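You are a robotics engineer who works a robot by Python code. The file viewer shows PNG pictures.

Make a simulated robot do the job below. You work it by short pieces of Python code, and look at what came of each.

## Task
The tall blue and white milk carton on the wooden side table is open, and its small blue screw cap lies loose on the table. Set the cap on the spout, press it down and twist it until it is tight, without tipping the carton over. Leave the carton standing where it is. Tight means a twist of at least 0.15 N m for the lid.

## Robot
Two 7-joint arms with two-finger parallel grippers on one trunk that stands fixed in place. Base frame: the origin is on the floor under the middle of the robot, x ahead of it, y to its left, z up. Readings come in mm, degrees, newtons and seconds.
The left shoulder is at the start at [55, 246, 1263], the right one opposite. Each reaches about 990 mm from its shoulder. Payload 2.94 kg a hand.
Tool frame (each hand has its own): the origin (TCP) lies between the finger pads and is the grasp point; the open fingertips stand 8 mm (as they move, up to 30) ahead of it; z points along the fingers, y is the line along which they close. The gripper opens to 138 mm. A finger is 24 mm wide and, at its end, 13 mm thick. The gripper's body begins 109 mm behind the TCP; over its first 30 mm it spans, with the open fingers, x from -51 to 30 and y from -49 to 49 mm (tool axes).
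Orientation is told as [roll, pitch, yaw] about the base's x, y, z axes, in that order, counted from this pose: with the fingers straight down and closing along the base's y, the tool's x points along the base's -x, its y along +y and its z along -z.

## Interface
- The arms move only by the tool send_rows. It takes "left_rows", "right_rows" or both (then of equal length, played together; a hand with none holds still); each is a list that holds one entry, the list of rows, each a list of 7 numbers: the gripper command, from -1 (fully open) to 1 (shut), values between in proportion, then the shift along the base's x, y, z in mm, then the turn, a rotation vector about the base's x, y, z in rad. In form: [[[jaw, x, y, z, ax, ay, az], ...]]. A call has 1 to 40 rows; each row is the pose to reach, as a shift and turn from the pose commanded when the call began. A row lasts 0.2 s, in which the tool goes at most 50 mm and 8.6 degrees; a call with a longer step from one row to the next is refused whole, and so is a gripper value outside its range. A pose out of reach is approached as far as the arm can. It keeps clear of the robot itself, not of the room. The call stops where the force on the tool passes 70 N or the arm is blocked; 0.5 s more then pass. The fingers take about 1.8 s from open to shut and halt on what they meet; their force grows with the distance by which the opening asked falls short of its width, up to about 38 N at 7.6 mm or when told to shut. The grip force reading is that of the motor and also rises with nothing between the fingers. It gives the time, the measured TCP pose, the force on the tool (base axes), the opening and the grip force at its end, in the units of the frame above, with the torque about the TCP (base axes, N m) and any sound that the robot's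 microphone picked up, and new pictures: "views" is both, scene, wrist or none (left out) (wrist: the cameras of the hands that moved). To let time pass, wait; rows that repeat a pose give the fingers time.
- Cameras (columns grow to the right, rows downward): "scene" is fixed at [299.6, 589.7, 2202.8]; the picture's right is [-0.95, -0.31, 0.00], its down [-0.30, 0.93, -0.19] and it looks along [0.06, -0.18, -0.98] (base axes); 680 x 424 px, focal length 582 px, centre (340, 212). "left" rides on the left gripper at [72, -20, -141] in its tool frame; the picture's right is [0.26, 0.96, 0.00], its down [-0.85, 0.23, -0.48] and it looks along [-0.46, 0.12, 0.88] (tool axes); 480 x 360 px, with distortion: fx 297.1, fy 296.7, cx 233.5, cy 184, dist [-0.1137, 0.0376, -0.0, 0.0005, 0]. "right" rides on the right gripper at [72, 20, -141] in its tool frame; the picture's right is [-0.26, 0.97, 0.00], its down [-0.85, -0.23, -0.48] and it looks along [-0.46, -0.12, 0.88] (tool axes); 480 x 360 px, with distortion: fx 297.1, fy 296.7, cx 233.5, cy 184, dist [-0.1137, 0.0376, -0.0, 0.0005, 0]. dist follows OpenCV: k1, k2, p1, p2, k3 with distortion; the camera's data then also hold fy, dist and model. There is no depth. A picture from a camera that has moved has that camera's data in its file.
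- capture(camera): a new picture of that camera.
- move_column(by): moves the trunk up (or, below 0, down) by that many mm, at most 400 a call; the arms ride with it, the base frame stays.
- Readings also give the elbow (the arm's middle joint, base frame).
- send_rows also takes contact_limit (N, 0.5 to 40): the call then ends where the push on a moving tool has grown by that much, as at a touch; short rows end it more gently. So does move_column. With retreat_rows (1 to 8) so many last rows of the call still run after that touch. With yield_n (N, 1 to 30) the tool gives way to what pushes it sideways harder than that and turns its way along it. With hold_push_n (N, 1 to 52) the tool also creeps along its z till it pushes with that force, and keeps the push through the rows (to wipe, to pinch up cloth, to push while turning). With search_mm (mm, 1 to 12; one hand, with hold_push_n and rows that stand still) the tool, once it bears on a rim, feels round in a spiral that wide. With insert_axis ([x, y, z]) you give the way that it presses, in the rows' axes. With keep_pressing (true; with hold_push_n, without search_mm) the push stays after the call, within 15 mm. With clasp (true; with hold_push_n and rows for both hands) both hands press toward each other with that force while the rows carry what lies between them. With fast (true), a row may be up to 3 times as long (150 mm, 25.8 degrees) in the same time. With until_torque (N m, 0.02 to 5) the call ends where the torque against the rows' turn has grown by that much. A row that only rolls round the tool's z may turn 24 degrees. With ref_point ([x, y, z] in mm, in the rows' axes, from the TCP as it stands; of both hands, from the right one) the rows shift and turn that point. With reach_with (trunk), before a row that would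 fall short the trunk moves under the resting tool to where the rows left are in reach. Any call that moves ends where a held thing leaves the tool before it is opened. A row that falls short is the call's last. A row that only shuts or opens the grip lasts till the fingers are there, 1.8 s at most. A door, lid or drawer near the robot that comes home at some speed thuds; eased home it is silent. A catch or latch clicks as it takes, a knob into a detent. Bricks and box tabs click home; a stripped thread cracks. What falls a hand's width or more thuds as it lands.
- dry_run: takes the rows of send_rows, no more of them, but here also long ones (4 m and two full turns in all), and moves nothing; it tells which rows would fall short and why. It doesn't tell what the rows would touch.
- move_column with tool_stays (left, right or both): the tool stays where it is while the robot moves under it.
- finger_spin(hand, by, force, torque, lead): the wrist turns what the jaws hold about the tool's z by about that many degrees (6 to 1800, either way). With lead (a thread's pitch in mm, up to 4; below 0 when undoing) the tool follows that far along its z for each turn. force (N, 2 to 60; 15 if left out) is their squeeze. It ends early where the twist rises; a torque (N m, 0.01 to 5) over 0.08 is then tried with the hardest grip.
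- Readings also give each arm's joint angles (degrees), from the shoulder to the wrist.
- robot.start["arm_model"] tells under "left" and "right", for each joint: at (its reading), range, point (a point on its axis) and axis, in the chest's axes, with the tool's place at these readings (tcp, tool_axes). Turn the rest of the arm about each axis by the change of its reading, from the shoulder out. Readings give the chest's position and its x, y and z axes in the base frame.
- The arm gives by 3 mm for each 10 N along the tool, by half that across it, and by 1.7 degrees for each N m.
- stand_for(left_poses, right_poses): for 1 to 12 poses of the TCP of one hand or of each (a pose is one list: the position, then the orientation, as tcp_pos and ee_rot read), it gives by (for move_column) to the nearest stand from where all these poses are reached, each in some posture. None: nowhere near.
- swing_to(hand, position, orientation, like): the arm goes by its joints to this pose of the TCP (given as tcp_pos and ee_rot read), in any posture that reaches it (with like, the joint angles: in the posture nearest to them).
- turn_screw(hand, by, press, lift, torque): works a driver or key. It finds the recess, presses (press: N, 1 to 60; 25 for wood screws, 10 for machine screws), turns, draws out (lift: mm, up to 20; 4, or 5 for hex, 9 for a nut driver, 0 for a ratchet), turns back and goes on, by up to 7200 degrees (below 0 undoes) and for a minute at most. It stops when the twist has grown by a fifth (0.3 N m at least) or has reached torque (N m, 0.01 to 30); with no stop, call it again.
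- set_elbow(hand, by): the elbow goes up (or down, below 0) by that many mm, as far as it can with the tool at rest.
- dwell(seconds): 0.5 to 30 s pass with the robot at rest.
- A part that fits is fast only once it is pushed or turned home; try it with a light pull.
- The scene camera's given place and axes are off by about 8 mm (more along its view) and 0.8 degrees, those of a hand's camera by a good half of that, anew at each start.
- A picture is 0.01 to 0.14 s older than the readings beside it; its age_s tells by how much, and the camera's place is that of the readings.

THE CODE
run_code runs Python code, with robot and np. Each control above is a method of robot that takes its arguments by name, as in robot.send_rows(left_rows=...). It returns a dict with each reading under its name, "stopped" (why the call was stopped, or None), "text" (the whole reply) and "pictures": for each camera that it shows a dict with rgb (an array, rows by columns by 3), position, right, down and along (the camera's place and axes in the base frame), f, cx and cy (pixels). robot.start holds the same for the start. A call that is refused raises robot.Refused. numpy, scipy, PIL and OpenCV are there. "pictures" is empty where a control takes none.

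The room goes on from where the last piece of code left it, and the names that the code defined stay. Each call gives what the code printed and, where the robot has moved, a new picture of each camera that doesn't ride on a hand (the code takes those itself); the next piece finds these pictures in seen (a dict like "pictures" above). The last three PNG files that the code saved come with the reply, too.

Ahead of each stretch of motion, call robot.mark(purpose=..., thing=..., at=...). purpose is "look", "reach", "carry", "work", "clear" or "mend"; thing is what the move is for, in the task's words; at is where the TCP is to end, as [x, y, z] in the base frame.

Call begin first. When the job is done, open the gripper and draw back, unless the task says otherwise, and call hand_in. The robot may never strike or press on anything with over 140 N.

Request:
begin()

```text
The code runs in /workdir/runs/start0.
clock: 0.0
left_tcp_pos: [409.8, 451.8, 1269.2]
left_ee_rot: [0.1, 0.0, -0.1]
left_ft_force: [-0.2, 0.5, 0.4]
left_wrist_torque: [0.02, -0.04, 0.03]
left_finger_gap: 138.0
left_grasp_force: 0.0
left_joint angles: [59.8, 99.7, -18.6, 116.1, 120.4, -115.2, 44.6]
left_elbow: [128.1, 599.1, 1364.2]
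right_tcp_pos: [346.7, 67.1, 1271.5]
right_ee_rot: [0.0, 0.0, 0.0]
right_ft_force: [-0.2, 0.0, -0.4]
right_wrist_torque: [-0.01, 0.03, -0.03]
right_finger_gap: 138.1
right_grasp_force: 0.0
right_joint angles: [110.7, 31.3, -58.0, 95.1, -66.5, 105.5, -86.3]
right_elbow: [402.1, -260.1, 1426.4]
trunk travel left (down, up): [-425.0, 309.0]
chest position: [16.0, -0.5, 1253.8]
chest axes: [[0.999, 0.0004, -0.0449], [-0.0004, 1.0, -0.0004], [0.0449, 0.0004, 0.999]]
at 0 s; pictures: scene
```

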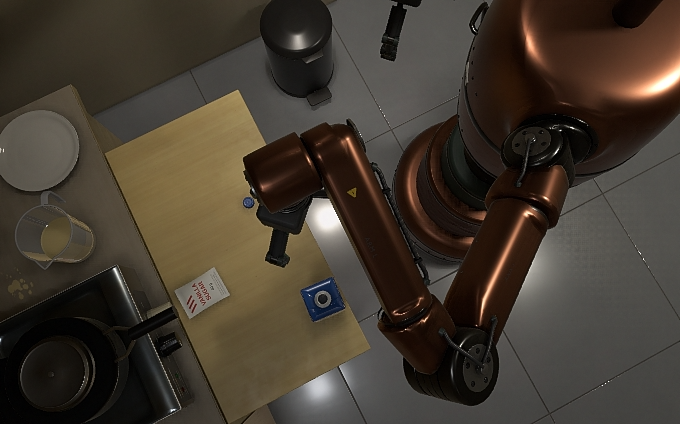

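```python
import numpy as np, cv2
from PIL import Image
print(robot.start.keys())
print(robot.start['arm_model'])
print(robot.start['text'])
P={}
for c in ['scene','left','right']:
    r=robot.capture(camera=c)
    P[c]=r['pictures'][c]
    print(c,{k:v for k,v in P[c].items() if k!='rgb'})
im=Image.fromarray(P['scene']['rgb'])
im.crop((200,150,400,380)).resize((1000,1150),Image.LANCZOS).save('s.png')
Image.fromarray(P['left']['rgb']).resize((960,720),Image.LANCZOS).save('l.png')
Image.fromarray(P['right']['rgb']).resize((960,720),Image.LANCZOS).save('r.png')
```

```text
dict_keys(['stopped', 'text', 'clock', 'left_tcp_pos', 'left_ee_rot', 'left_ft_force', 'left_wrist_torque', 'left_finger_gap', 'left_grasp_force', 'left_joint angles', 'left_elbow', 'right_tcp_pos', 'right_ee_rot', 'right_ft_force', 'right_wrist_torque', 'right_finger_gap', 'right_grasp_force', 'right_joint angles', 'right_elbow', 'trunk travel left (down, up)', 'chest position', 'chest axes', 'pictures', 'arm_model'])
{'left': {'at': [59.78, 99.67, -18.65, 116.06, 120.41, -115.17, 44.62], 'range': [[-66.0, 170.0], [-23.0, 147.0], [-147.0, 147.0], [2.0, 144.0], [-164.0, 164.0], [-115.0, 115.0], [-172.0, 172.0]], 'point': [[19.7, 174.5, 0.1], [38.5, 245.2, 10.5], [51.2, 353.8, 36.4], [104.6, 599.6, 116.4], [187.4, 553.6, 181.7], [380.1, 450.8, 290.4], [382.6, 450.8, 235.4]], 'axis': [[0.0001, -0.9552, -0.2959], [0.5031, -0.2557, 0.8256], [-0.113, -0.9665, -0.2304], [0.651, 0.1032, -0.7521], [-0.6247, 0.6357, -0.4535], [-0.7014, -0.712, -0.0318], [-0.0449, -0.0004, 0.999]], 'slides': [False, False, False, False, False, False, False], 'tcp': [391.7, 450.9, 33.6], 'tool_axes': [[-0.999, -0.0003, -0.0449], [-0.0004, 1.0, 0.0004], [0.0449, 0.0004, -0.999]]}, 'right': {'at': [110.73, 31.33, -58.0, 95.07, -66.47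, 105.48, -86.31], 'range': [[-66.0, 170.0], [-23.0, 147.0], [-147.0, 147.0], [2.0, 144.0], [-164.0, 164.0], [-115.0, 115.0], [-172.0, 172.0]], 'point': [[19.7, -175.4, 0.0], [40.1, -240.6, 28.3], [142.0, -255.5, 73.2], [379.8, -259.9, 187.6], [400.3, -155.0, 230.4], [317.6, 66.7, 289.6], [320.0, 66.7, 234.7]], 'axis': [[-0.0001, -0.9555, 0.2952], [0.3541, -0.2761, -0.8935], [0.9068, -0.1322, 0.4002], [-0.4215, -0.2704, 0.8656], [-0.074, 0.9616, 0.2644], [-0.9969, -0.0645, -0.0444], [0.0445, 0.0005, -0.999]], 'slides': [False, False, False, False, False, False, False], 'tcp': [329.0, 66.9, 32.9], 'tool_axes': [[-0.999, -0.0001, -0.0445], [-0.0002, 1.0, 0.0005], [0.0445, 0.0005, -0.999]]}}
clock: 0.0
left_tcp_pos: [409.8, 451.8, 1269.2]
left_ee_rot: [0.1, 0.0, -0.1]
left_ft_force: [-0.2, 0.5, 0.4]
left_wrist_torque: [0.02, -0.04, 0.03]
left_finger_gap: 138.0
left_grasp_force: 0.0
left_joint angles: [59.8, 99.7, -18.6, 116.1, 120.4, -115.2, 44.6]
left_elbow: [128.1, 599.1, 1364.2]
right_tcp_pos: [346.7, 67.1, 1271.5]
right_ee_rot: [0.0, 0.0, 0.0]
right_ft_force: [-0.2, 0.0, -0.4]
right_wrist_torque: [-0.01, 0.03, -0.03]
right_finger_gap: 138.1
right_grasp_force: 0.0
right_joint angles: [110.7, 31.3, -58.0, 95.1, -66.5, 105.5, -86.3]
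right_elbow: [402.1, -260.1, 1426.4]
trunk travel left (down, up): [-425.0, 309.0]
chest position: [16.0, -0.5, 1253.8]
chest axes: [[0.999, 0.0004, -0.0449], [-0.0004, 1.0, -0.0004], [0.0449, 0.0004, 0.999]]
scene {'position': array([ 299.6,  589.7, 2202.8]), 'right': array([-0.9511, -0.3089,  0.    ]), 'down': array([-0.3034,  0.9342, -0.1876]), 'along': array([ 0.058 , -0.1784, -0.9822]), 'f': 582.5, 'cx': 340.0, 'cy': 212.0, 'age_s': 0.025}
left {'position': array([ 336.5,  432. , 1410.6]), 'right': array([-0.2639,  0.9646, -0.0011]), 'down': array([0.8488, 0.2328, 0.4746]), 'along': array([ 0.458 ,  0.1244, -0.8802]), 'f': 297.1, 'cx': 233.5, 'cy': 184.0, 'fy': 296.7, 'dist': array([-0.1137,  0.0376, -0.    ,  0.0005,  0.    ]), 'model': 'radial', 'age_s': 0.038}
right {'position': array([ 273.6,   87.3, 1411.3]), 'right': array([ 2.617e-01,  9.652e-01, -2.000e-04]), 'down': array([ 0.8493, -0.2302,  0.4751]), 'along': array([ 0.4585, -0.1244, -0.88  ]), 'f': 297.1, 'cx': 233.5, 'cy': 184.0, 'fy': 296.7, 'dist': array([-0.1137,  0.0376, -0.    ,  0.0005,  0.    ]), 'model': 'radial', 'age_s': 0.053}
at 0 s; pictures: s.png, l.png, r.png
```

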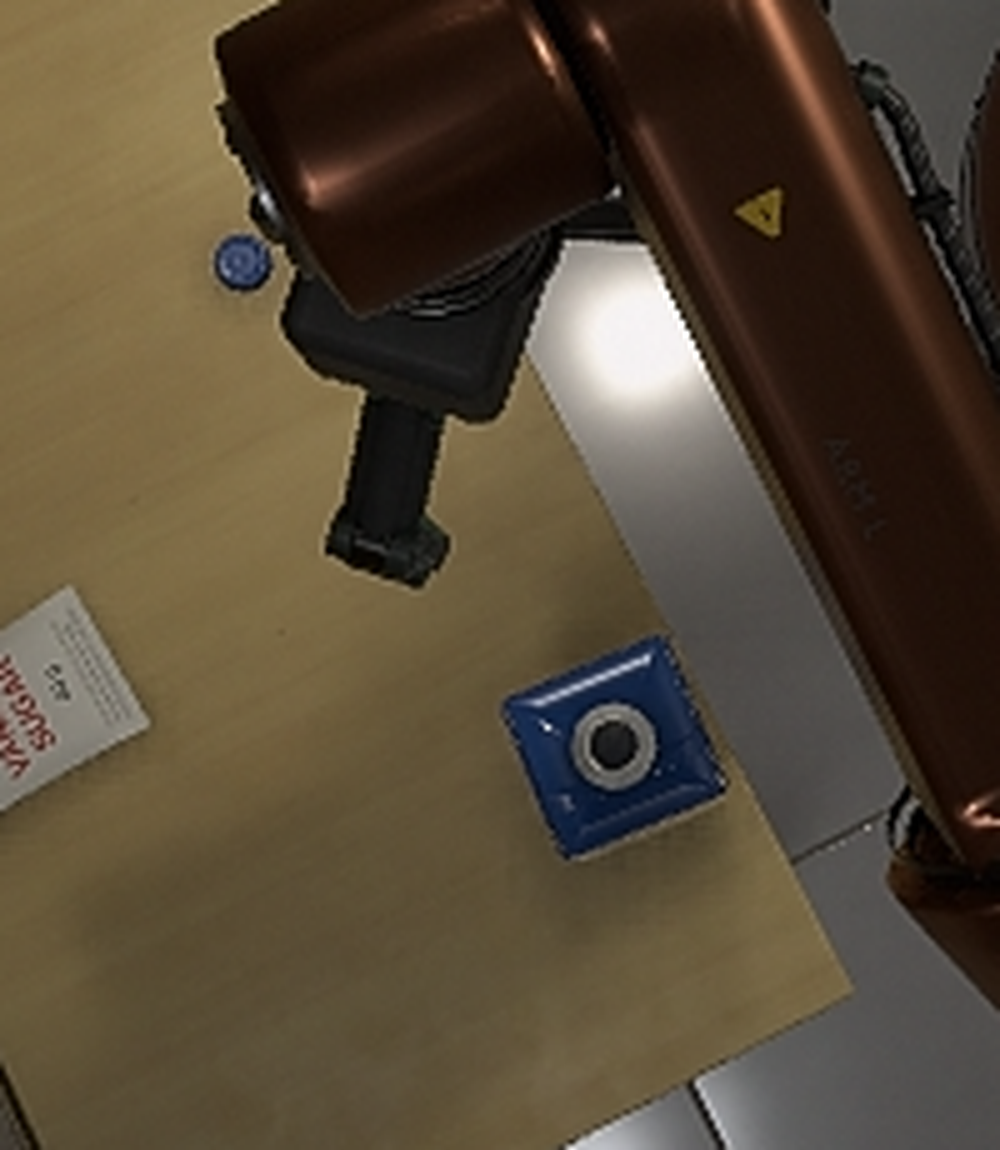

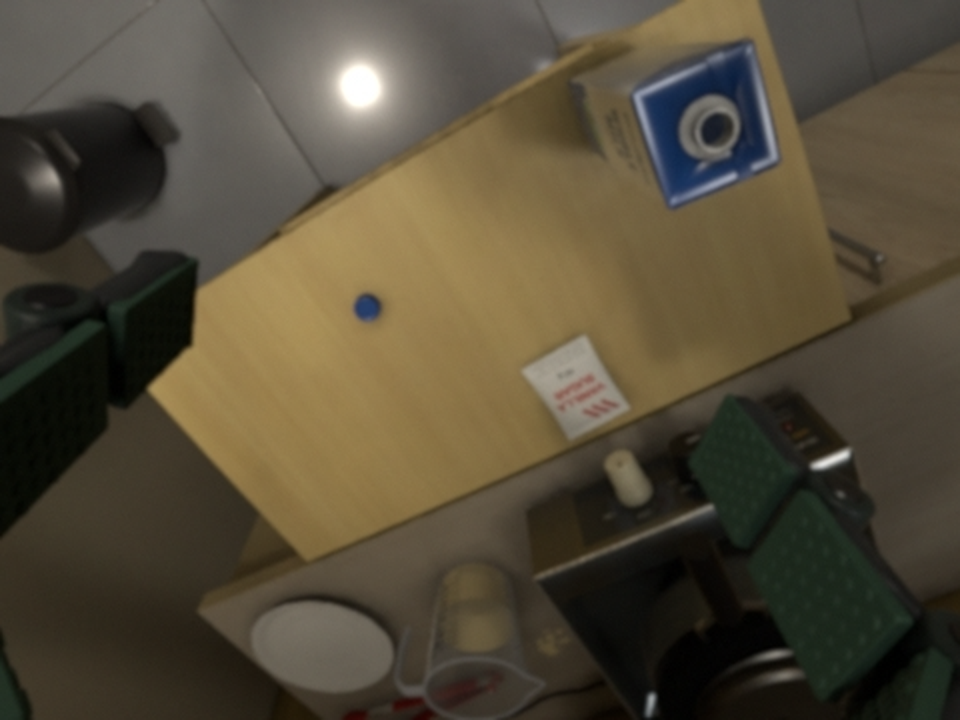

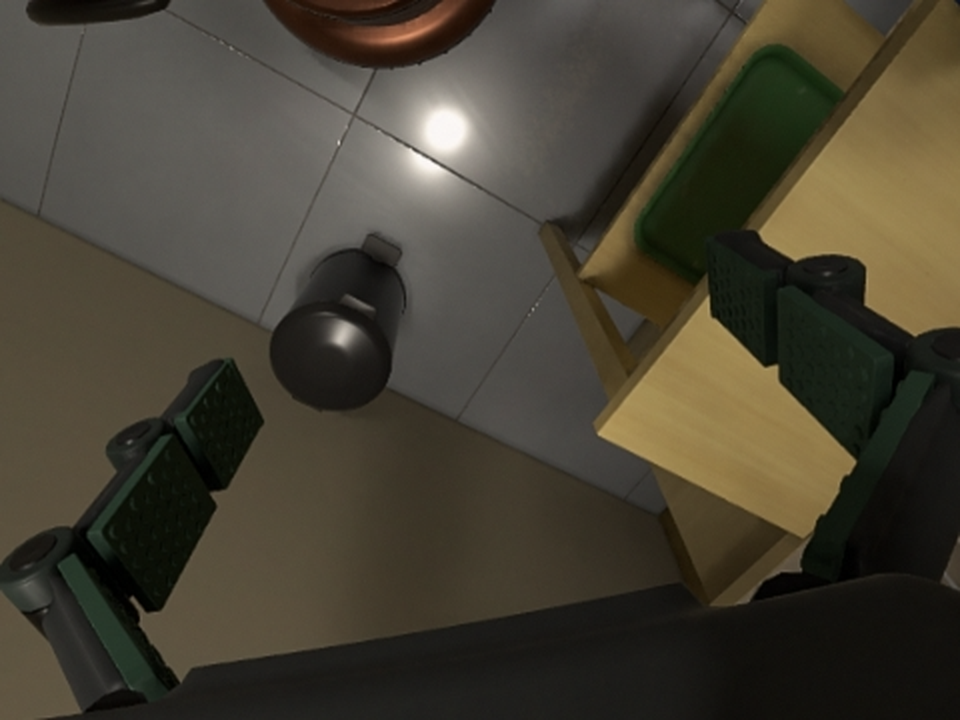

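```python
def ray(p,u,v):
    if 'dist' in p:
        K=np.array([[p['f'],0,p['cx']],[0,p['fy'],p['cy']],[0,0,1]])
        x,y=cv2.undistortPoints(np.array([[[u,v]]],float),K,np.array(p['dist'],float))[0,0]
    else:
        x=(u-p['cx'])/p['f'];y=(v-p['cy'])/p['f']
    d=np.array(p['along'])+x*np.array(p['right'])+y*np.array(p['down'])
    return np.array(p['position'],float),d/np.linalg.norm(d)
def tri(*rs):
    A=np.zeros((3,3));b=np.zeros(3)
    for o,d in rs:
        M=np.eye(3)-np.outer(d,d);A+=M;b+=M@o
    X=np.linalg.solve(A,b)
    return X.round(1),[round(float(np.linalg.norm(np.cross(X-o,d))),1) for o,d in rs]
def onz(r,z):
    o,d=r;return o+d*(z-o[2])/d[2]
def proj(p,X):
    X=np.array(X,float)-p['position']
    c=np.array([X@p['right'],X@p['down'],X@p['along']])
    if 'dist' in p:
        K=np.array([[p['f'],0,p['cx']],[0,p['fy'],p['cy']],[0,0,1]])
        return cv2.projectPoints(c[None],np.zeros(3),np.zeros(3),K,np.array(p['dist'],float))[0][0,0]
    return np.array([p['cx']+p['f']*c[0]/c[2],p['cy']+p['f']*c[1]/c[2]])
S,L,Rr=P['scene'],P['left'],P['right']
print('spout',tri(ray(S,322.3,298.5),ray(L,358,64.2)))
print('cap',tri(ray(S,248.1,202.1),ray(L,183.4,153.4)))
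print('table corner far-right',tri(ray(S,106,152),ray(L,152.5,280),ray(Rr,403,268)))
print('table corner near-right',tri(ray(S,238.5,90),ray(L,73.5,193),ray(Rr,298.5,215.5)))
print('table corner far-left',tri(ray(S,229,424),ray(L,425,159)))
for s,l in [((300,290),(317,45)),((333,276.5),(375,19.5)),((345.5,308),(390,81)),((313,321.5),(335.5,104))]:
    pass
cs=[(300.3,290),(333,276.7),(345,308),(313,321.5)]
cl=[(317,46),(376,19.5),(390,81),(335.5,104)]
for s in cs:
    print([tri(ray(S,*s),ray(L,*l)) for l in cl])
Image.fromarray(L['rgb']).crop((270,0,420,120)).resize((1200,960),Image.BICUBIC).save('l.png')
Image.fromarray(S['rgb']).crop((290,265,360,335)).resize((980,980),Image.BICUBIC).save('s.png')
```

```text
spout (array([ 339. ,  556.3, 1111.7]), [5.9, 5.9])
cap (array([597.2, 389.1, 830. ]), [3.7, 3.7])
table corner far-right (array([959.7, 381.1, 843.1]), [6.1, 9.2, 14.8])
table corner near-right (array([731.4, 138.4, 821. ]), [20.8, 37.3, 21.4])
table corner far-left (array([459. , 868.7, 875.7]), [3.4, 3.4])
[(array([ 360.8,  540.9, 1044.7]), [35.2, 35.2]), (array([ 343. ,  538. , 1203.4]), [42.8, 42.8]), (array([ 359.8,  554.4, 1191.7]), [22.4, 22.4]), (array([ 383.6,  555. , 1097.1]), [6.2, 6.2])]
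[(array([ 333.9,  511.7, 1111.5]), [4.6, 4.6]), (array([ 321.3,  515.2, 1220.8]), [14.2, 14.2]), (array([ 335.6,  522. , 1244.2]), [1.8, 1.8]), (array([ 349.3,  516.1, 1203.6]), [14.4, 14.4])]
[(array([312.3, 556.8, 933.5]), [12.9, 12.9]), (array([ 295.2,  558.9, 1105.6]), [4.5, 4.5]), (array([ 318.6,  561.9, 1171. ]), [19.2, 19.2]), (array([ 335.6,  550. , 1139.2]), [37.9, 37.9])]
[(array([341.9, 600.3, 794.2]), [20.8, 20.8]), (array([ 317.7,  587. , 1072.9]), [35.5, 35.5]), (array([ 343.3,  601.8, 1097.9]), [5.2, 5.2]), (array([371.7, 599.2, 996.1]), [19.2, 19.2])]
at 0 s; pictures: l.png, s.png
```

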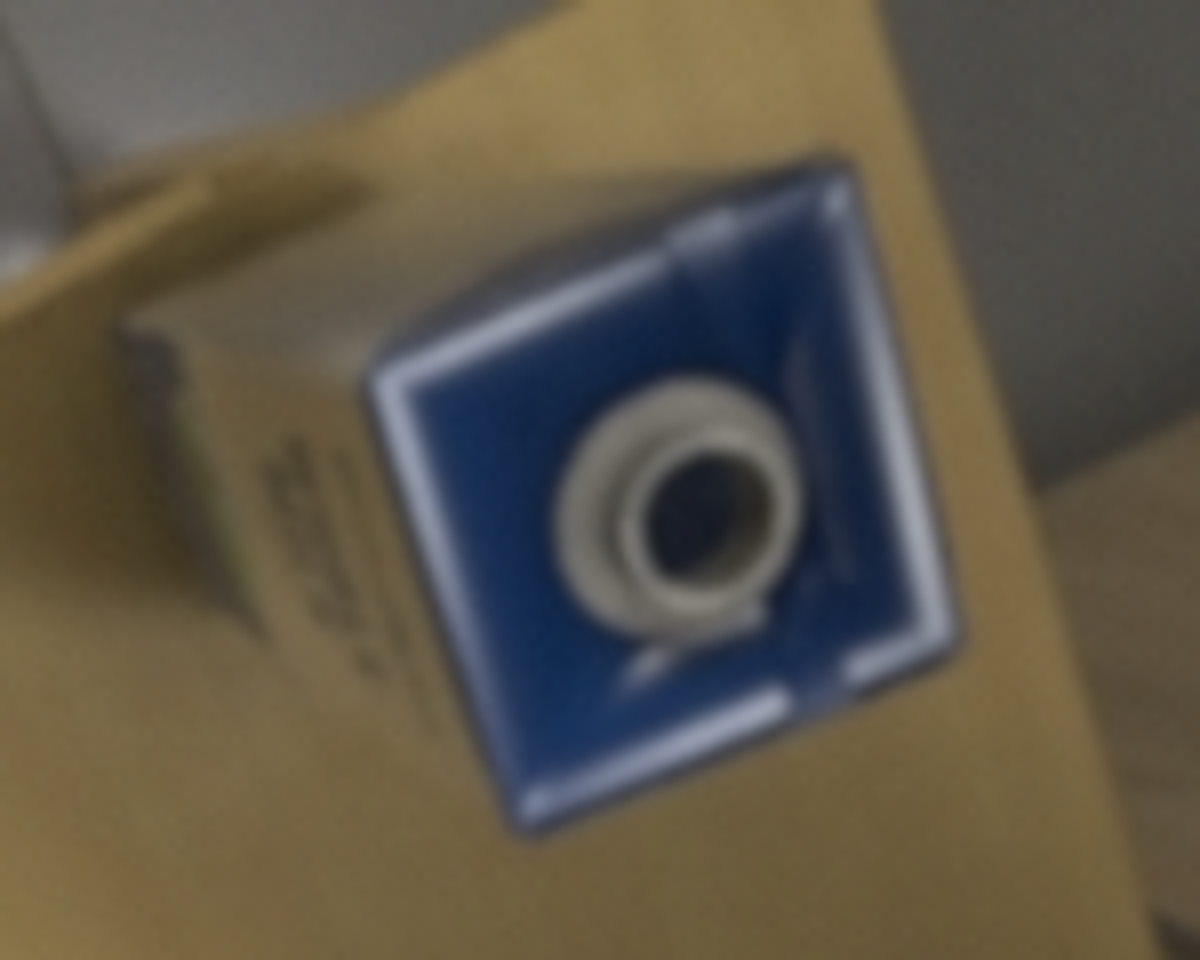

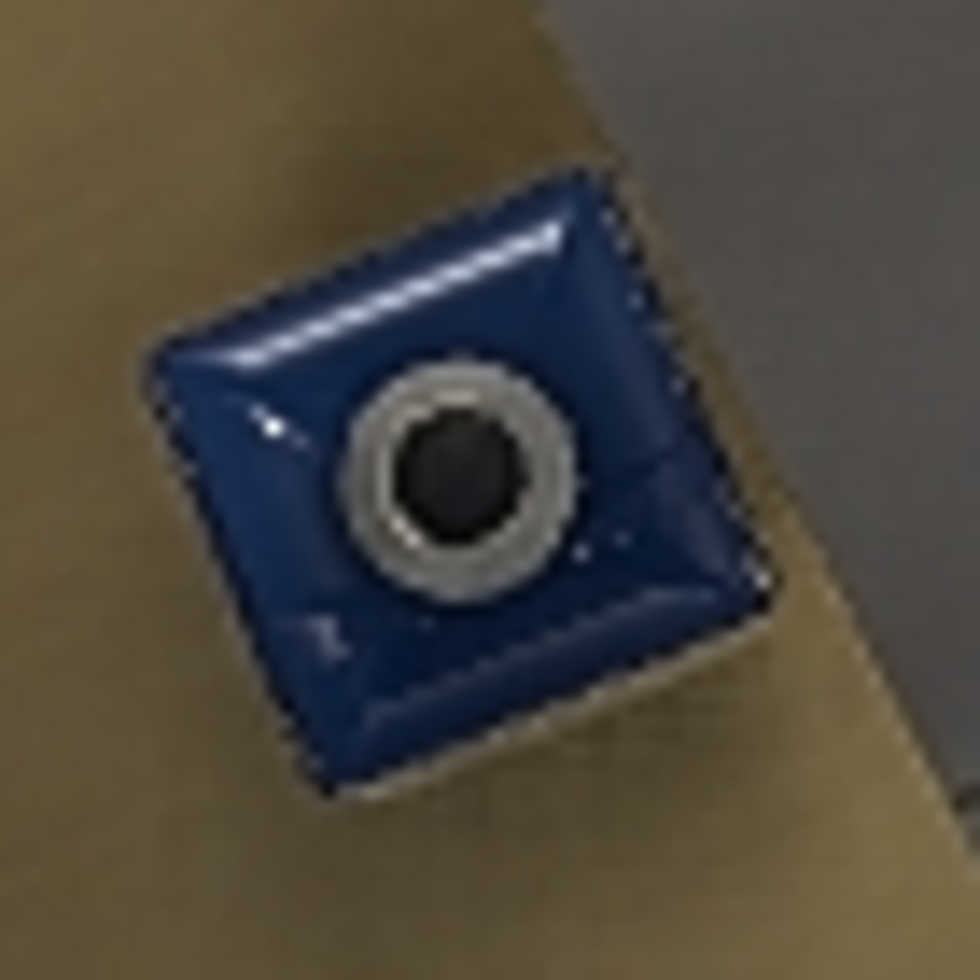

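```python
from scipy.spatial.transform import Rotation as Ro
R0=np.diag([-1.,1,-1])
def rpy2R(r): return Ro.from_euler('xyz',r,degrees=True).as_matrix()@R0
def R2rpy(R): return Ro.from_matrix(R@R0.T).as_euler('xyz',degrees=True)
def handR(az,down,flip=False):
    a=np.radians(az);d=np.radians(down)
    z=np.array([np.cos(a)*np.cos(d),np.sin(a)*np.cos(d),-np.sin(d)])
    y=np.array([-np.sin(a),np.cos(a),0])*(-1 if flip else 1)
    return np.column_stack([np.cross(y,z),y,z])
st=robot.start
import warnings; warnings.filterwarnings('ignore')
for az in [41,86,131]:
  for down in [0,20,40]:
    for flip in [False,True]:
        R=handR(az,down,flip)
        pose=[339,556,1000]+list(R2rpy(R))
        try:
            r=robot.stand_for(right_poses=[pose])
            print(az,down,flip,r['text'][:200].replace('\n',' | '))
        except Exception as e: print(az,down,flip,e)
print(robot.stand_for(right_poses=[[339,556,1115,0,0,0]])['text'])
print(robot.stand_for(left_poses=[[339,556,1115,0,0,0],[597,389,840,0,0,0]])['text'])
```

```text
41 0 False by: None
41 0 True by: -400.0
41 20 False by: -400.0
41 20 True by: -400.0
41 40 False by: None
41 40 True by: None
86 0 False by: -200.0
86 0 True by: -200.0
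86 20 False by: -200.0
86 20 True by: -200.0
86 40 False by: -100.0
86 40 True by: -100.0
131 0 False by: None
131 0 True by: None
131 20 False by: None
131 20 True by: None
131 40 False by: None
131 40 True by: None
by: None
by: 0.0
at 0 s; pictures: scene
```

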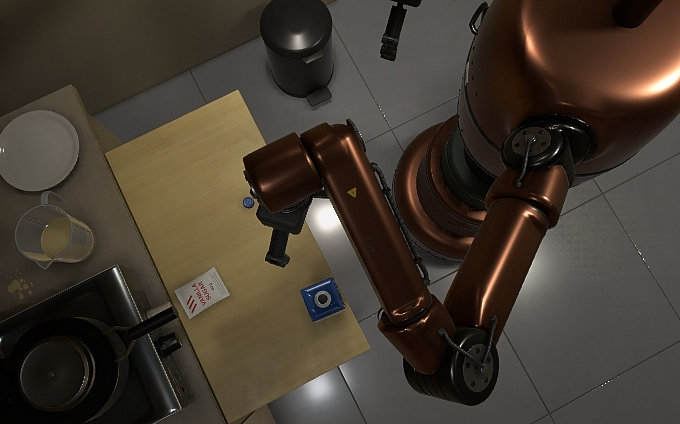

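```python
for z in [960,1000,1040]:
 for az in [41,50,60,70,86,100,115]:
  out=[]
  for down in [0,15,30,45]:
    for flip in [False,True]:
        R=handR(az,down,flip)
        pose=[339,556,z]+list(R2rpy(R))
        r=robot.stand_for(right_poses=[pose])
        r2=robot.stand_for(right_poses=[pose],left_poses=[[339,556,1115,0,0,0]]) if r.get('by') is not None else {'by':None}
        out.append(f"{down}{'f' if flip else ' '}:{r.get('by')}/{r2.get('by')}")
  print(z,az,out)
```

```text
960 41 ['0 :None/None', '0f:None/None', '15 :None/None', '15f:None/None', '30 :None/None', '30f:None/None', '45 :None/None', '45f:None/None']
960 50 ['0 :None/None', '0f:None/None', '15 :None/None', '15f:None/None', '30 :None/None', '30f:None/None', '45 :None/None', '45f:None/None']
960 60 ['0 :-200.0/-200.0', '0f:-200.0/-200.0', '15 :-200.0/-200.0', '15f:-200.0/-200.0', '30 :-100.0/-100.0', '30f:-100.0/-100.0', '45 :-100.0/-100.0', '45f:-100.0/-100.0']
960 70 ['0 :-200.0/-200.0', '0f:-200.0/-200.0', '15 :-200.0/-200.0', '15f:-200.0/-200.0', '30 :-200.0/-200.0', '30f:-200.0/-200.0', '45 :-200.0/-200.0', '45f:-200.0/-200.0']
960 86 ['0 :-200.0/-200.0', '0f:-200.0/-200.0', '15 :-200.0/-200.0', '15f:-200.0/-200.0', '30 :-200.0/-200.0', '30f:-200.0/-200.0', '45 :-200.0/-200.0', '45f:-200.0/-200.0']
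960 100 ['0 :-300.0/-300.0', '0f:-300.0/-300.0', '15 :-300.0/-300.0', '15f:-300.0/-300.0', '30 :-200.0/-200.0', '30f:-200.0/-200.0', '45 :-200.0/-200.0', '45f:-200.0/-200.0']
960 115 ['0 :-300.0/-300.0', '0f:-300.0/-300.0', '15 :-300.0/-300.0', '15f:-100.0/-100.0', '30 :-100.0/-100.0', '30f:-100.0/-100.0', '45 :None/None', '45f:None/None']
1000 41 ['0 :None/None', '0f:-400.0/None', '15 :-400.0/None', '15f:-400.0/None', '30 :None/None', '30f:None/None', '45 :None/None', '45f:None/None']
1000 50 ['0 :None/None', '0f:-400.0/None', '15 :-400.0/None', '15f:-400.0/None', '30 :-100.0/-100.0', '30f:-100.0/-100.0', '45 :-100.0/-100.0', '45f:-100.0/-100.0']
1000 60 ['0 :-200.0/-200.0', '0f:-200.0/-200.0', '15 :-100.0/-100.0', '15f:-100.0/-100.0', '30 :-200.0/-200.0', '30f:-200.0/-200.0', '45 :-100.0/-100.0', '45f:-100.0/-100.0']
1000 70 ['0 :-200.0/-200.0', '0f:-200.0/-200.0', '15 :-200.0/-200.0', '15f:-200.0/-200.0', '30 :-200.0/-200.0', '30f:-200.0/-200.0', '45 :-100.0/-100.0', '45f:-100.0/-100.0']
1000 86 ['0 :-200.0/-200.0', '0f:-200.0/-200.0', '15 :-200.0/-200.0', '15f:-200.0/-200.0', '30 :-200.0/-200.0', '30f:-200.0/-200.0', '45 :-100.0/-100.0', '45f:-100.0/-100.0']
1000 100 ['0 :-400.0/-200.0', '0f:-400.0/-200.0', '15 :-200.0/-200.0', '15f:-200.0/-200.0', '30 :-200.0/-200.0', '30f:-200.0/-200.0', '45 :-100.0/-100.0', '45f:-200.0/-200.0']
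1000 115 ['0 :-400.0/-100.0', '0f:-400.0/-100.0', '15 :-400.0/-100.0', '15f:-400.0/-100.0', '30 :-400.0/None', '30f:-400.0/None', '45 :None/None', '45f:None/None']
1040 41 ['0 :-400.0/None', '0f:-400.0/None', '15 :-400.0/None', '15f:-400.0/None', '30 :None/None', '30f:None/None', '45 :None/None', '45f:None/None']
1040 50 ['0 :-400.0/None', '0f:-400.0/None', '15 :-100.0/-100.0', '15f:-100.0/-100.0', '30 :-100.0/-100.0', '30f:-100.0/-100.0', '45 :-100.0/-100.0', '45f:-100.0/-100.0']
1040 60 ['0 :-100.0/-100.0', '0f:-100.0/-100.0', '15 :-100.0/-100.0', '15f:-100.0/-100.0', '30 :-100.0/-100.0', '30f:-100.0/-100.0', '45 :-100.0/-100.0', '45f:-100.0/-100.0']
1040 70 ['0 :-200.0/-200.0', '0f:-200.0/-200.0', '15 :-100.0/-100.0', '15f:-100.0/-100.0', '30 :-100.0/-100.0', '30f:-100.0/-100.0', '45 :-100.0/-100.0', '45f:-100.0/-100.0']
1040 86 ['0 :-200.0/-200.0', '0f:-200.0/-200.0', '15 :-200.0/-200.0', '15f:-200.0/-200.0', '30 :-100.0/-100.0', '30f:-100.0/-100.0', '45 :-100.0/-100.0', '45f:-100.0/-100.0']
1040 100 ['0 :-200.0/-200.0', '0f:-200.0/-200.0', '15 :-200.0/-200.0', '15f:-200.0/-200.0', '30 :-200.0/-200.0', '30f:-100.0/-100.0', '45 :-100.0/-100.0', '45f:0.0/0.0']
1040 115 ['0 :-400.0/-100.0', '0f:-400.0/-100.0', '15 :-100.0/-100.0', '15f:-100.0/-100.0', '30 :None/None', '30f:None/None', '45 :None/None', '45f:None/None']
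at 0 s; pictures: scene
```

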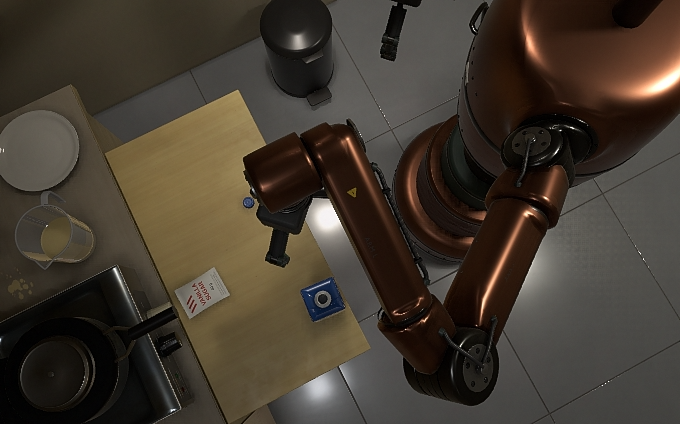

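```python
def rowto(cur_p,cur_R,p,R,jaw):
    return [jaw]+list(np.array(p,float)-cur_p)+list(Ro.from_matrix(R@cur_R.T).as_rotvec())
rp=np.array(st['right_tcp_pos']);rR=rpy2R(st['right_ee_rot'])
for az,down,z in [(42,20,1030),(42,35,1030),(50,30,1030),(132,10,1030)]:
    r=robot.dry_run(right_rows=[[rowto(rp,rR,[339,556,z],handR(az,down),-1)]])
    print(az,down,z,r['text'],'\n')
for z in [1000,1020,1040,1060]:
 for az in [42,44,46,48,122,126,132]:
  out=[]
  for down in [0,10,20,30,40,50]:
        R=handR(az,down)
        pose=[339,556,z]+list(R2rpy(R))
        r2=robot.stand_for(right_poses=[pose],left_poses=[[339,556,1115,0,0,0]])
        out.append(f"{down}:{r2.get('by')}")
  print(z,az,out)
```

```text
42 20 1030 right hand would fall short: row 1 (row 1: joint 2 at its end (1 is at the shoulder); short by 69.0 mm and 10.0 degrees; the last pose is in reach with the trunk moved by -400.0 mm; with reach_with the robot looks for a place from which the rows are in reach) 

42 35 1030 right hand would fall short: row 1 (row 1: joint 2 at its end (1 is at the shoulder); short by 58.0 mm and 7.0 degrees; no clear posture reaches the last pose from here; it does with the tool turned by [6.0, 6.0, 12.0] degrees about the base axes; with reach_with the robot looks for a place from which the rows are in reach) 

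50 30 1030 right hand would fall short: row 1 (row 1: joint 2 at its end (1 is at the shoulder); short by 35.0 mm and 5.0 degrees; the last pose is in reach with the trunk moved by -50.0 mm; with reach_with the robot looks for a place from which the rows are in reach) 

132 10 1030 right hand would fall short: row 1 (row 1: joint 7 at its end (1 is at the shoulder); short by 195.0 mm and 51.0 degrees; the last pose is in reach with the trunk moved by -400.0 mm; with reach_with the robot looks for a place from which the rows are in reach) 

1000 42 ['0:None', '10:None', '20:None', '30:None', '40:None', '50:None']
1000 44 ['0:None', '10:None', '20:None', '30:None', '40:None', '50:None']
1000 46 ['0:None', '10:None', '20:None', '30:None', '40:None', '50:None']
1000 48 ['0:None', '10:None', '20:None', '30:-100.0', '40:-100.0', '50:None']
1000 122 ['0:None', '10:None', '20:None', '30:None', '40:None', '50:None']
1000 126 ['0:None', '10:None', '20:None', '30:None', '40:None', '50:None']
1000 132 ['0:None', '10:None', '20:None', '30:None', '40:None', '50:None']
1020 42 ['0:None', '10:None', '20:None', '30:None', '40:None', '50:None']
1020 44 ['0:None', '10:None', '20:None', '30:None', '40:-100.0', '50:None']
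1020 46 ['0:None', '10:None', '20:None', '30:None', '40:-100.0', '50:None']
1020 48 ['0:None', '10:None', '20:-100.0', '30:-100.0', '40:-100.0', '50:None']
1020 122 ['0:None', '10:None', '20:None', '30:None', '40:None', '50:None']
1020 126 ['0:None', '10:None', '20:None', '30:None', '40:None', '50:None']
1020 132 ['0:None', '10:None', '20:None', '30:None', '40:None', '50:None']
1040 42 ['0:None', '10:None', '20:None', '30:None', '40:None', '50:None']
1040 44 ['0:None', '10:None', '20:None', '30:None', '40:None', '50:None']
1040 46 ['0:None', '10:None', '20:None', '30:None', '40:None', '50:None']
1040 48 ['0:None', '10:None', '20:-100.0', '30:-100.0', '40:None', '50:None']
1040 122 ['0:None', '10:None', '20:None', '30:None', '40:None', '50:None']
1040 126 ['0:None', '10:None', '20:None', '30:None', '40:None', '50:None']
1040 132 ['0:None', '10:None', '20:None', '30:None', '40:None', '50:None']
1060 42 ['0:None', '10:None', '20:None', '30:None', '40:None', '50:None']
1060 44 ['0:None', '10:None', '20:None', '30:None', '40:None', '50:None']
1060 46 ['0:None', '10:None', '20:None', '30:None', '40:None', '50:None']
1060 48 ['0:None', '10:-100.0', '20:None', '30:None', '40:None', '50:None']
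1060 122 ['0:None', '10:None', '20:None', '30:None', '40:None', '50:None']
1060 126 ['0:None', '10:None', '20:None', '30:None', '40:None', '50:None']
1060 132 ['0:None', '10:None', '20:None', '30:None', '40:None', '50:None']
at 0 s; pictures: scene
```

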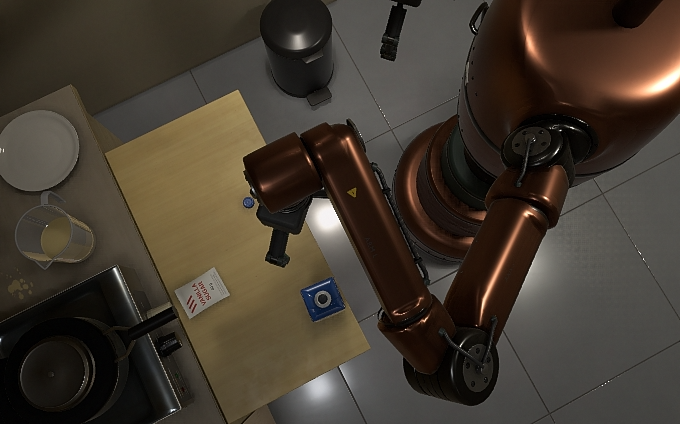

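```python
import re
def short(t):
    m=re.search(r'trunk moved by (-?[\d.]+)',t)
    s=re.search(r'short by ([\d.]+) mm and ([\d.]+)',t)
    return ('ok' if 'short' not in t else '')+(f"T{m.group(1)}" if m else '')+(f"({s.group(1)})" if s else '')
for z in [980,1010,1040]:
 for az in [42,46,50,55]:
  out=[]
  for down in [15,25,35,45]:
    r=robot.dry_run(right_rows=[[rowto(rp,rR,[339,556,z],handR(az,down),-1)]])
    out.append(f"{down}:{short(r['text'])}")
  print(z,az,out)
for z in [960,1000,1030]:
  out=[]
  for down in [15,25,35,45]:
    r=robot.dry_run(right_rows=[[rowto(rp,rR,[339,556,z],handR(87,down),-1)]])
    out.append(f"{down}:{short(r['text'])}")
  print(z,87,out)
```

```text
980 42 ['15:T-400.0(97.0)', '25:T-400.0(88.0)', '35:(82.0)', '45:(84.0)']
980 46 ['15:T-400.0(82.0)', '25:T-400.0(75.0)', '35:T-400.0(71.0)', '45:(75.0)']
980 50 ['15:T-150.0(65.0)', '25:T-400.0(60.0)', '35:T-100.0(58.0)', '45:(64.0)']
980 55 ['15:T-100.0(46.0)', '25:T-100.0(40.0)', '35:T-100.0(43.0)', '45:T-100.0(52.0)']
1010 42 ['15:T-400.0(84.0)', '25:T-400.0(74.0)', '35:(68.0)', '45:(70.0)']
1010 46 ['15:T-400.0(70.0)', '25:T-400.0(61.0)', '35:T-100.0(57.0)', '45:(61.0)']
1010 50 ['15:T-400.0(54.0)', '25:T-100.0(46.0)', '35:T-100.0(44.0)', '45:T-100.0(51.0)']
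1010 55 ['15:T-100.0(32.0)', '25:T-50.0(27.0)', '35:T-50.0(29.0)', '45:T-50.0(38.0)']
1040 42 ['15:T-400.0(70.0)', '25:(59.0)', '35:(54.0)', '45:(57.0)']
1040 46 ['15:T-400.0(56.0)', '25:T-400.0(47.0)', '35:(42.0)', '45:T-150.0(47.0)']
1040 50 ['15:T-100.0(40.0)', '25:T-50.0(33.0)', '35:T-50.0(30.0)', '45:T-50.0(38.0)']
1040 55 ['15:T-50.0(20.0)', '25:T-50.0(15.0)', '35:T-50.0(16.0)', '45:T-50.0(25.0)']
960 87 ['15:ok', '25:ok', '35:(19.0)', '45:(36.0)']
1000 87 ['15:ok', '25:ok', '35:(15.0)', '45:(33.0)']
1030 87 ['15:ok', '25:ok', '35:(13.0)', '45:(34.0)']
at 0 s; pictures: scene
```

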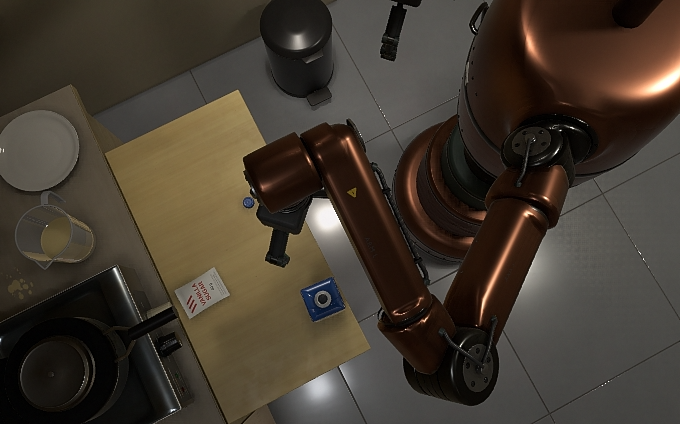

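```python
AM=st['arm_model']
def chestT(r):
    return np.array(r['chest position']),np.array(r['chest axes']).T
def fk(hand,q,ch):
    m=AM[hand];R=np.eye(3);t=np.zeros(3);pts=[];ax=[]
    for i in range(7):
        p=np.array(m['point'][i]);a=np.array(m['axis'][i]);a=a/np.linalg.norm(a)
        pts.append(R@p+t);ax.append(R@a)
        Ri=Ro.from_rotvec(a*np.radians(q[i]-m['at'][i])).as_matrix()
        t=R@(p-Ri@p)+t;R=R@Ri
    c,C=ch
    return C@(R@np.array(m['tcp'])+t)+c, C@R@np.array(m['tool_axes']).T,[C@p+c for p in pts],[C@a for a in ax]
ch=chestT(st)
for h in ['left','right']:
    p,R,pts,ax=fk(h,st[h+'_joint angles'],ch);print(p.round(1),R2rpy(R).round(1),pts[3].round(1))
def ikstep(hand,q,ch,p,R,it=20):
    q=np.array(q,float);rg=np.array(AM[hand]['range'])
    for _ in range(it):
        pp,RR,pts,ax=fk(hand,q,ch)
        e=np.r_[(np.array(p)-pp)/300,Ro.from_matrix(R@RR.T).as_rotvec()]
        J=np.array([np.r_[np.cross(a,pp-o)/300,a] for a,o in zip(ax,pts)]).T
        q=np.clip(q+np.degrees(J.T@np.linalg.solve(J@J.T+1e-5*np.eye(6),e)),rg[:,0],rg[:,1])
    return q,np.linalg.norm(e)
lp=np.array(st['left_tcp_pos']);lR=rpy2R(st['left_ee_rot'])
for yaw in [0,60]:
  q=st['left_joint angles']
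  for s in np.linspace(0,1,21):
    q,e=ikstep('left',q,ch,lp+s*(np.array([597,389,865])-lp),rpy2R([0,0,yaw*s]))
    if round(s*20)%5==0: print(yaw,s,q.round(0),fk('left',q,ch)[2][3].round(0),round(e,4))
r=robot.dry_run(left_rows=[[rowto(lp,lR,[597,389,865],rpy2R([0,0,0]),0)]]);print(r.keys(),r['text'])
q=st['right_joint angles']
R1=handR(87,20);rv=Ro.from_matrix(R1@rR.T).as_rotvec();print(np.degrees(np.linalg.norm(rv)))
for s in np.linspace(0,1,21):
    q,e=ikstep('right',q,ch,rp+s*(np.array([339,556,990])-rp),Ro.from_rotvec(rv*s).as_matrix()@rR)
    if round(s*20)%4==0: print(s,q.round(0),fk('right',q,ch)[2][3].round(0),round(e,4))
```

```text
[ 408.4  450.6 1270. ] [ 0.1 -0.1  0. ] [ 125.3  599.2 1365.3]
[ 346.    66.5 1271.5] [-0.   0.   0.1] [ 404. -260. 1424.]
0 0.0 [  60.  100.  -19.  116.  120. -115.   44.] [ 126.  599. 1365.] 0.0015
0 0.25 [  52.   93.  -25.  119.  109. -105.   45.] [ 155.  601. 1325.] 0.0
0 0.5 [ 48.  83. -32. 117.  95. -99.  45.] [ 194.  593. 1265.] 0.0
0 0.75 [ 46.  72. -40. 109.  82. -94.  43.] [ 232.  570. 1202.] 0.0
0 1.0 [ 46.  61. -47.  96.  72. -88.  39.] [ 268.  531. 1144.] 0.0
60 0.0 [  60.  100.  -19.  116.  120. -115.   44.] [ 126.  599. 1365.] 0.0015
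60 0.25 [  53.   94.  -26.  119.  109. -105.   60.] [ 153.  601. 1328.] 0.0
60 0.5 [ 49.  84. -34. 117.  95. -98.  75.] [ 193.  594. 1271.] 0.0
60 0.75 [ 47.  73. -42. 109.  83. -93.  88.] [ 233.  571. 1208.] 0.0
60 1.0 [ 46.  61. -48.  96.  73. -88.  99.] [ 269.  531. 1146.] 0.0
dict_keys(['stopped', 'text', 'every row is in reach', 'pictures']) every row is in reach
107.08990835884782
0.0 [111.  31. -58.  95. -67. 105. -86.] [ 404. -260. 1424.] 0.0
0.2 [109.  23. -59.  99. -82.  91. -93.] [ 412. -211. 1400.] 0.0
0.4 [ 106.   15.  -63.  100. -100.   77. -100.] [ 416. -166. 1363.] 0.0
0.6000000000000001 [ 102.    7.  -70.   96. -118.   60. -108.] [ 413. -123. 1313.] 0.0
0.8 [  96.   -3.  -77.   84. -133.   38. -119.] [ 396.  -78. 1254.] 0.0
1.0 [  97.  -18.  -90.   55. -135.    5. -130.] [ 342.   -2. 1224.] 0.0
at 0 s; pictures: scene
```

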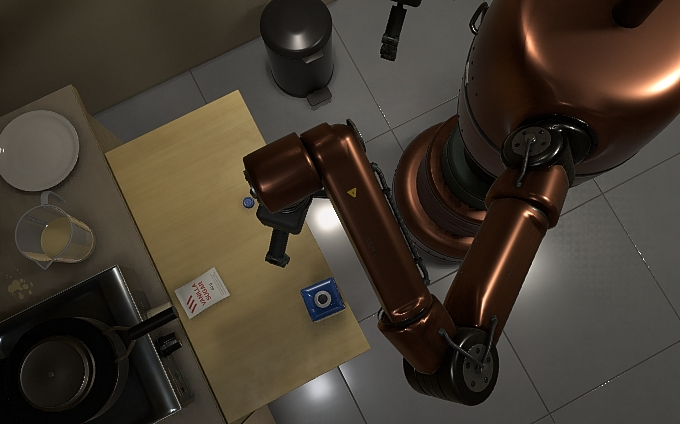

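```python
def raise_elbow(hand,q,ch,dz):
    q=np.array(q,float);p,R,pts,ax=fk(hand,q,ch);z0=pts[3][2];last=z0
    for _ in range(400):
        pp,RR,pts,ax=fk(hand,q,ch)
        J=np.array([np.r_[np.cross(a,pp-o)/300,a] for a,o in zip(ax,pts)]).T
        n=np.linalg.svd(J)[2][-1]
        g=sum(n[i]*np.cross(ax[i],pts[3]-pts[i])[2] for i in range(3))
        if abs(g)<3: break
        q,_=ikstep(hand,q+n*np.sign(g)*np.sign(dz)*0.7,ch,p,R,3)
        if abs(fk(hand,q,ch)[2][3][2]-z0)>=abs(dz): break
    return q
def segd(a,b,c):
    t=np.clip((c-a)@(b-a)/((b-a)@(b-a)),0,1);return np.linalg.norm(a+t*(b-a)-c)
top=np.array([339,556,1105.])
for dz in [80,130,170]:
  q=raise_elbow('left',st['left_joint angles'],ch,dz)
  for s in np.linspace(0,1,21):
    q,e=ikstep('left',q,ch,lp+s*(np.array([597,389,865])-lp),rpy2R([0,0,60*s]))
    pts=fk('left',q,ch)[2]
    if round(s*20)%5==0: print(dz,s,q.round(0),pts[3].round(0),round(e,4),round(segd(pts[3],pts[5],top)),round(segd(pts[1],pts[3],top)))
```

```text
80 0.0 [ 168.  102. -140.  116.  121. -101.   36.] [  84.  576. 1446.] 0.0 394 407
80 0.25 [ 154.   94. -145.  119.  117.  -80.   50.] [ 122.  556. 1473.] 0.0 345 405
80 0.5 [ 137.   82. -146.  116.  115.  -60.   65.] [ 200.  519. 1487.] 0.0 296 390
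80 0.75 [ 121.   69. -144.  108.  116.  -45.   81.] [ 289.  476. 1458.] 0.0 265 356
80 1.0 [ 106.   56. -140.   95.  119.  -37.   93.] [ 361.  432. 1388.] 0.0 252 308
130 0.0 [ 170.  102. -142.  116.  121. -100.   36.] [  82.  575. 1449.] 0.0 396 409
130 0.25 [ 156.   93. -147.  119.  117.  -79.   50.] [ 122.  554. 1477.] 0.0 347 408
130 0.5 [ 138.   81. -147.  116.  116.  -59.   65.] [ 200.  517. 1490.] 0.0 297 392
130 0.75 [ 121.   68. -144.  108.  116.  -45.   80.] [ 290.  474. 1459.] 0.0 265 358
130 1.0 [ 106.   56. -141.   94.  120.  -37.   93.] [ 362.  430. 1389.] 0.0 253 309
170 0.0 [ 170.  102. -142.  116.  121. -100.   36.] [  82.  575. 1449.] 0.0 396 409
170 0.25 [ 156.   93. -147.  119.  117.  -79.   50.] [ 122.  554. 1477.] 0.0 347 408
170 0.5 [ 138.   81. -147.  116.  116.  -59.   65.] [ 200.  517. 1490.] 0.0 297 392
170 0.75 [ 121.   68. -144.  108.  116.  -45.   80.] [ 290.  474. 1459.] 0.0 265 358
170 1.0 [ 106.   56. -141.   94.  120.  -37.   93.] [ 362.  430. 1389.] 0.0 253 309
at 0 s; pictures: none, as the robot has not moved
```

```python
CMD={'left':[lp.copy(),rpy2R([0,0,0])],'right':[rp.copy(),rpy2R([0,0,0])]}
CMD['left'][1]=lR.copy()
JAW={'left':-1.,'right':-1.}
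def jaw_of(gap): return float(np.clip(1-2*gap/138.,-1,1))
def prof(n):
    t=np.arange(1,n+1)/n
    a=min(0.3,2.5/n) if n>3 else 0
    if a==0: return t
    v=1/(1-a)
    return np.where(t<a,v*t*t/(2*a),np.where(t>1-a,1-v*(1-t)**2/(2*a),v*(t-a/2)))
def mkrows(hand,p,R,jaw,n,via=None):
    p0,Rc=CMD[hand];rv=Ro.from_matrix(R@Rc.T).as_rotvec();p=np.array(p,float)
    rows=[]
    for s in prof(n):
        if via is None: x=p0+s*(p-p0)
        else: x=(1-s)**2*p0+2*s*(1-s)*np.array(via,float)+s*s*p
        rows.append([float(jaw)]+[float(v) for v in x-p0]+[float(v) for v in rv*s])
    return rows
def okrows(rows,vm,am):
    A=np.vstack([np.zeros(7),np.array(rows)]);d=np.diff(A,axis=0)
    return np.linalg.norm(d[:,1:4],axis=1).max()<=vm and np.degrees(np.linalg.norm(d[:,4:],axis=1).max())<=am
def plan(tg,vm=42,am=8.3,nmin=1):
    for n in range(nmin,41):
        rr={h:mkrows(h,t['p'],t['R'],t.get('jaw',JAW[h]),n,t.get('via')) for h,t in tg.items()}
        if all(okrows(v,vm,am) for v in rr.values()): return rr
    raise Exception('too long')
def show(r):
    print('stopped:',r['stopped'],'t',r['clock'])
    for h in ['left','right']:
        if h+'_tcp_pos' in r:
            print(h,r[h+'_tcp_pos'],r[h+'_ee_rot'],'F',r[h+'_ft_force'],'T',r[h+'_wrist_torque'],'gap',r[h+'_finger_gap'],r[h+'_grasp_force'],'\n   q',r[h+'_joint angles'],'elbow',r[h+'_elbow'])
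    print('chest',r.get('chest position'))
def go(tg,vm=42,am=8.3,nmin=1,hold=0,**kw):
    global last
    rr=plan(tg,vm,am,nmin)
    args={h+'_rows':[v+[v[-1]]*hold] for h,v in rr.items()}
    r=robot.send_rows(**args,**kw)
    for h,t in tg.items():
        JAW[h]=t.get('jaw',JAW[h])
        if r['stopped']: CMD[h]=[np.array(r[h+'_tcp_pos']),rpy2R(r[h+'_ee_rot'])]
        else: CMD[h]=[np.array(t['p'],float),t['R'].copy()]
    last=r;show(r);return r
def dry(tg,**kw):
    rr=plan(tg,**kw);return robot.dry_run(**{h+'_rows':[v] for h,v in rr.items()})['text']
VIEWS=[dict(cam='left',pic=L,tcp=lp.copy(),R=lR.copy()),dict(cam='right',pic=Rr,tcp=rp.copy(),R=rR.copy())]
def snap(cam,name=None,scale=2):
    r=robot.capture(camera=cam);p=r['pictures'][cam]
    src=r if cam+'_tcp_pos' in r else last
    VIEWS.append(dict(cam=cam,pic=p,tcp=np.array(src[cam+'_tcp_pos']),R=rpy2R(src[cam+'_ee_rot'])))
    Image.fromarray(p['rgb']).resize((480*scale,360*scale),Image.BICUBIC).save(name or cam+'.png')
    print('view',len(VIEWS)-1);return p
tg={'left':dict(p=[570,396,1080],R=rpy2R([0,0,85]),jaw=jaw_of(60))}
q=st['left_joint angles']
for s in np.linspace(0,1,21):
    q,e=ikstep('left',q,ch,lp+s*(np.array(tg['left']['p'])-lp),rpy2R([0,0,85*s]))
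pts=fk('left',q,ch)[2];print(q.round(0),pts[3].round(0),round(segd(pts[3],pts[5],top)))
t=dry(tg);print(t)
if 'every row' in t and segd(pts[3],pts[5],top)>150:
    robot.mark(purpose='reach',thing='blue screw cap',at=[597,389,865])
    r=go(tg);snap('left')
```

```text
[  61.   74.  -41.  106.   92. -103.  129.] [ 260.  559. 1258.] 168
every row is in reach
stopped: None t 3.3
left [569.0, 395.4, 1080.7] [0.2, -0.1, 85.1] F [-0.2, 0.4, 0.5] T [-0.03, 0.03, -0.01] gap 60.4 0.0 
   q [62.3, 75.1, -43.5, 105.9, 92.9, -101.8, 129.3] elbow [259.9, 559.4, 1266.5]
right [346.7, 66.8, 1271.0] [0.0, 0.1, 0.0] F [-0.9, 0.8, 0.1] T [0.0, -0.03, -0.01] gap 138.1 0.1 
   q [110.8, 31.4, -58.0, 95.1, -66.4, 105.6, -86.3] elbow [404.3, -260.0, 1427.3]
chest [18.7, -0.1, 1253.1]
view 2
at 3 s; pictures: scene, left.png
```

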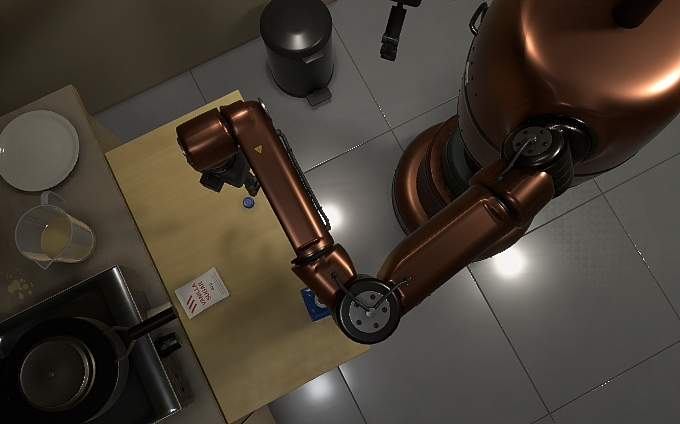

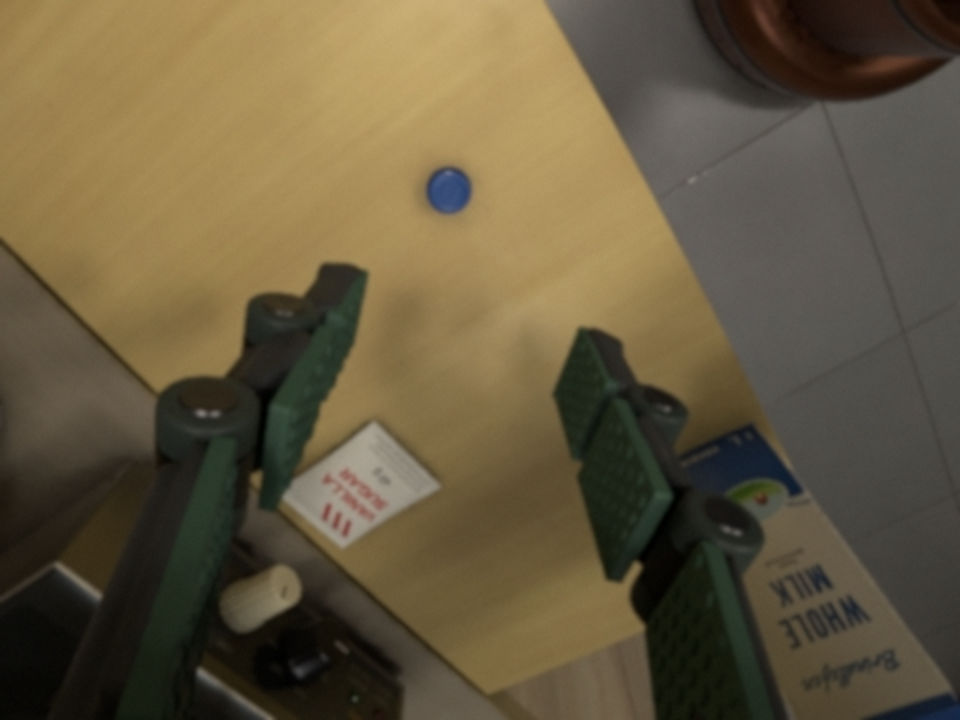

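```python
def crop(p,box,name,sc=10,grid=10,gain=1.0):
    from PIL import ImageDraw
    a=np.clip(p['rgb'].astype(float)*gain,0,255).astype(np.uint8)
    im=Image.fromarray(a).crop(box).resize(((box[2]-box[0])*sc,(box[3]-box[1])*sc),Image.BICUBIC)
    d=ImageDraw.Draw(im)
    for u in range(-(-box[0]//grid)*grid,box[2],grid):
        x=(u-box[0]+.5)*sc;d.line([(x,0),(x,8)],fill='yellow');d.text((x+2,8),str(u),fill='yellow')
    for v in range(-(-box[1]//grid)*grid,box[3],grid):
        y=(v-box[1]+.5)*sc;d.line([(0,y),(8,y)],fill='yellow');d.text((10,y-4),str(v),fill='yellow')
    if name: im.save(name)
    return im
def side(ims,name):
    W=sum(i.width for i in ims);H=max(i.height for i in ims);o=Image.new('RGB',(W,H));x=0
    for i in ims:o.paste(i,(x,0));x+=i.width
    o.save(name)
V2=VIEWS[2]['pic'];S2=seen['scene']
side([crop(L,(250,158,330,228),None,7),crop(V2,(135,203,230,283),None,7)],'a.png')
side([crop(S2,(165,258,240,328),None,8),crop(V2,(205,75,245,115),None,14)],'b.png')
def blue_centroid(p,box):
    a=p['rgb'][box[1]:box[3],box[0]:box[2]].astype(float)
    s=(a[...,2]-a[...,0])/(a.sum(2)+1)
    bg=np.median(s);fg=np.percentile(s,97)
    w=np.clip((s-bg)/(fg-bg),0,1);m=w>0.4
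    yy,xx=np.nonzero(m);return xx.mean()+box[0],yy.mean()+box[1],2*np.sqrt(m.sum()/np.pi)
c0=blue_centroid(L,(168,138,200,170));c2=blue_centroid(V2,(205,75,245,115));cs_=blue_centroid(S2,(238,196,260,214))
print(c0,c2,cs_)
print(tri(ray(L,*c0[:2]),ray(V2,*c2[:2])))
```

```text
(np.float64(183.20661157024793), np.float64(153.54545454545453), np.float64(12.412170838050638)) (np.float64(224.00263157894736), np.float64(95.02894736842106), np.float64(21.996159369293583)) (np.float64(248.10752688172042), np.float64(201.89247311827958), np.float64(10.881694613449236))
(array([580.5, 394.4, 864.6]), [0.3, 0.3])
at 3 s; pictures: a.png, b.png
```

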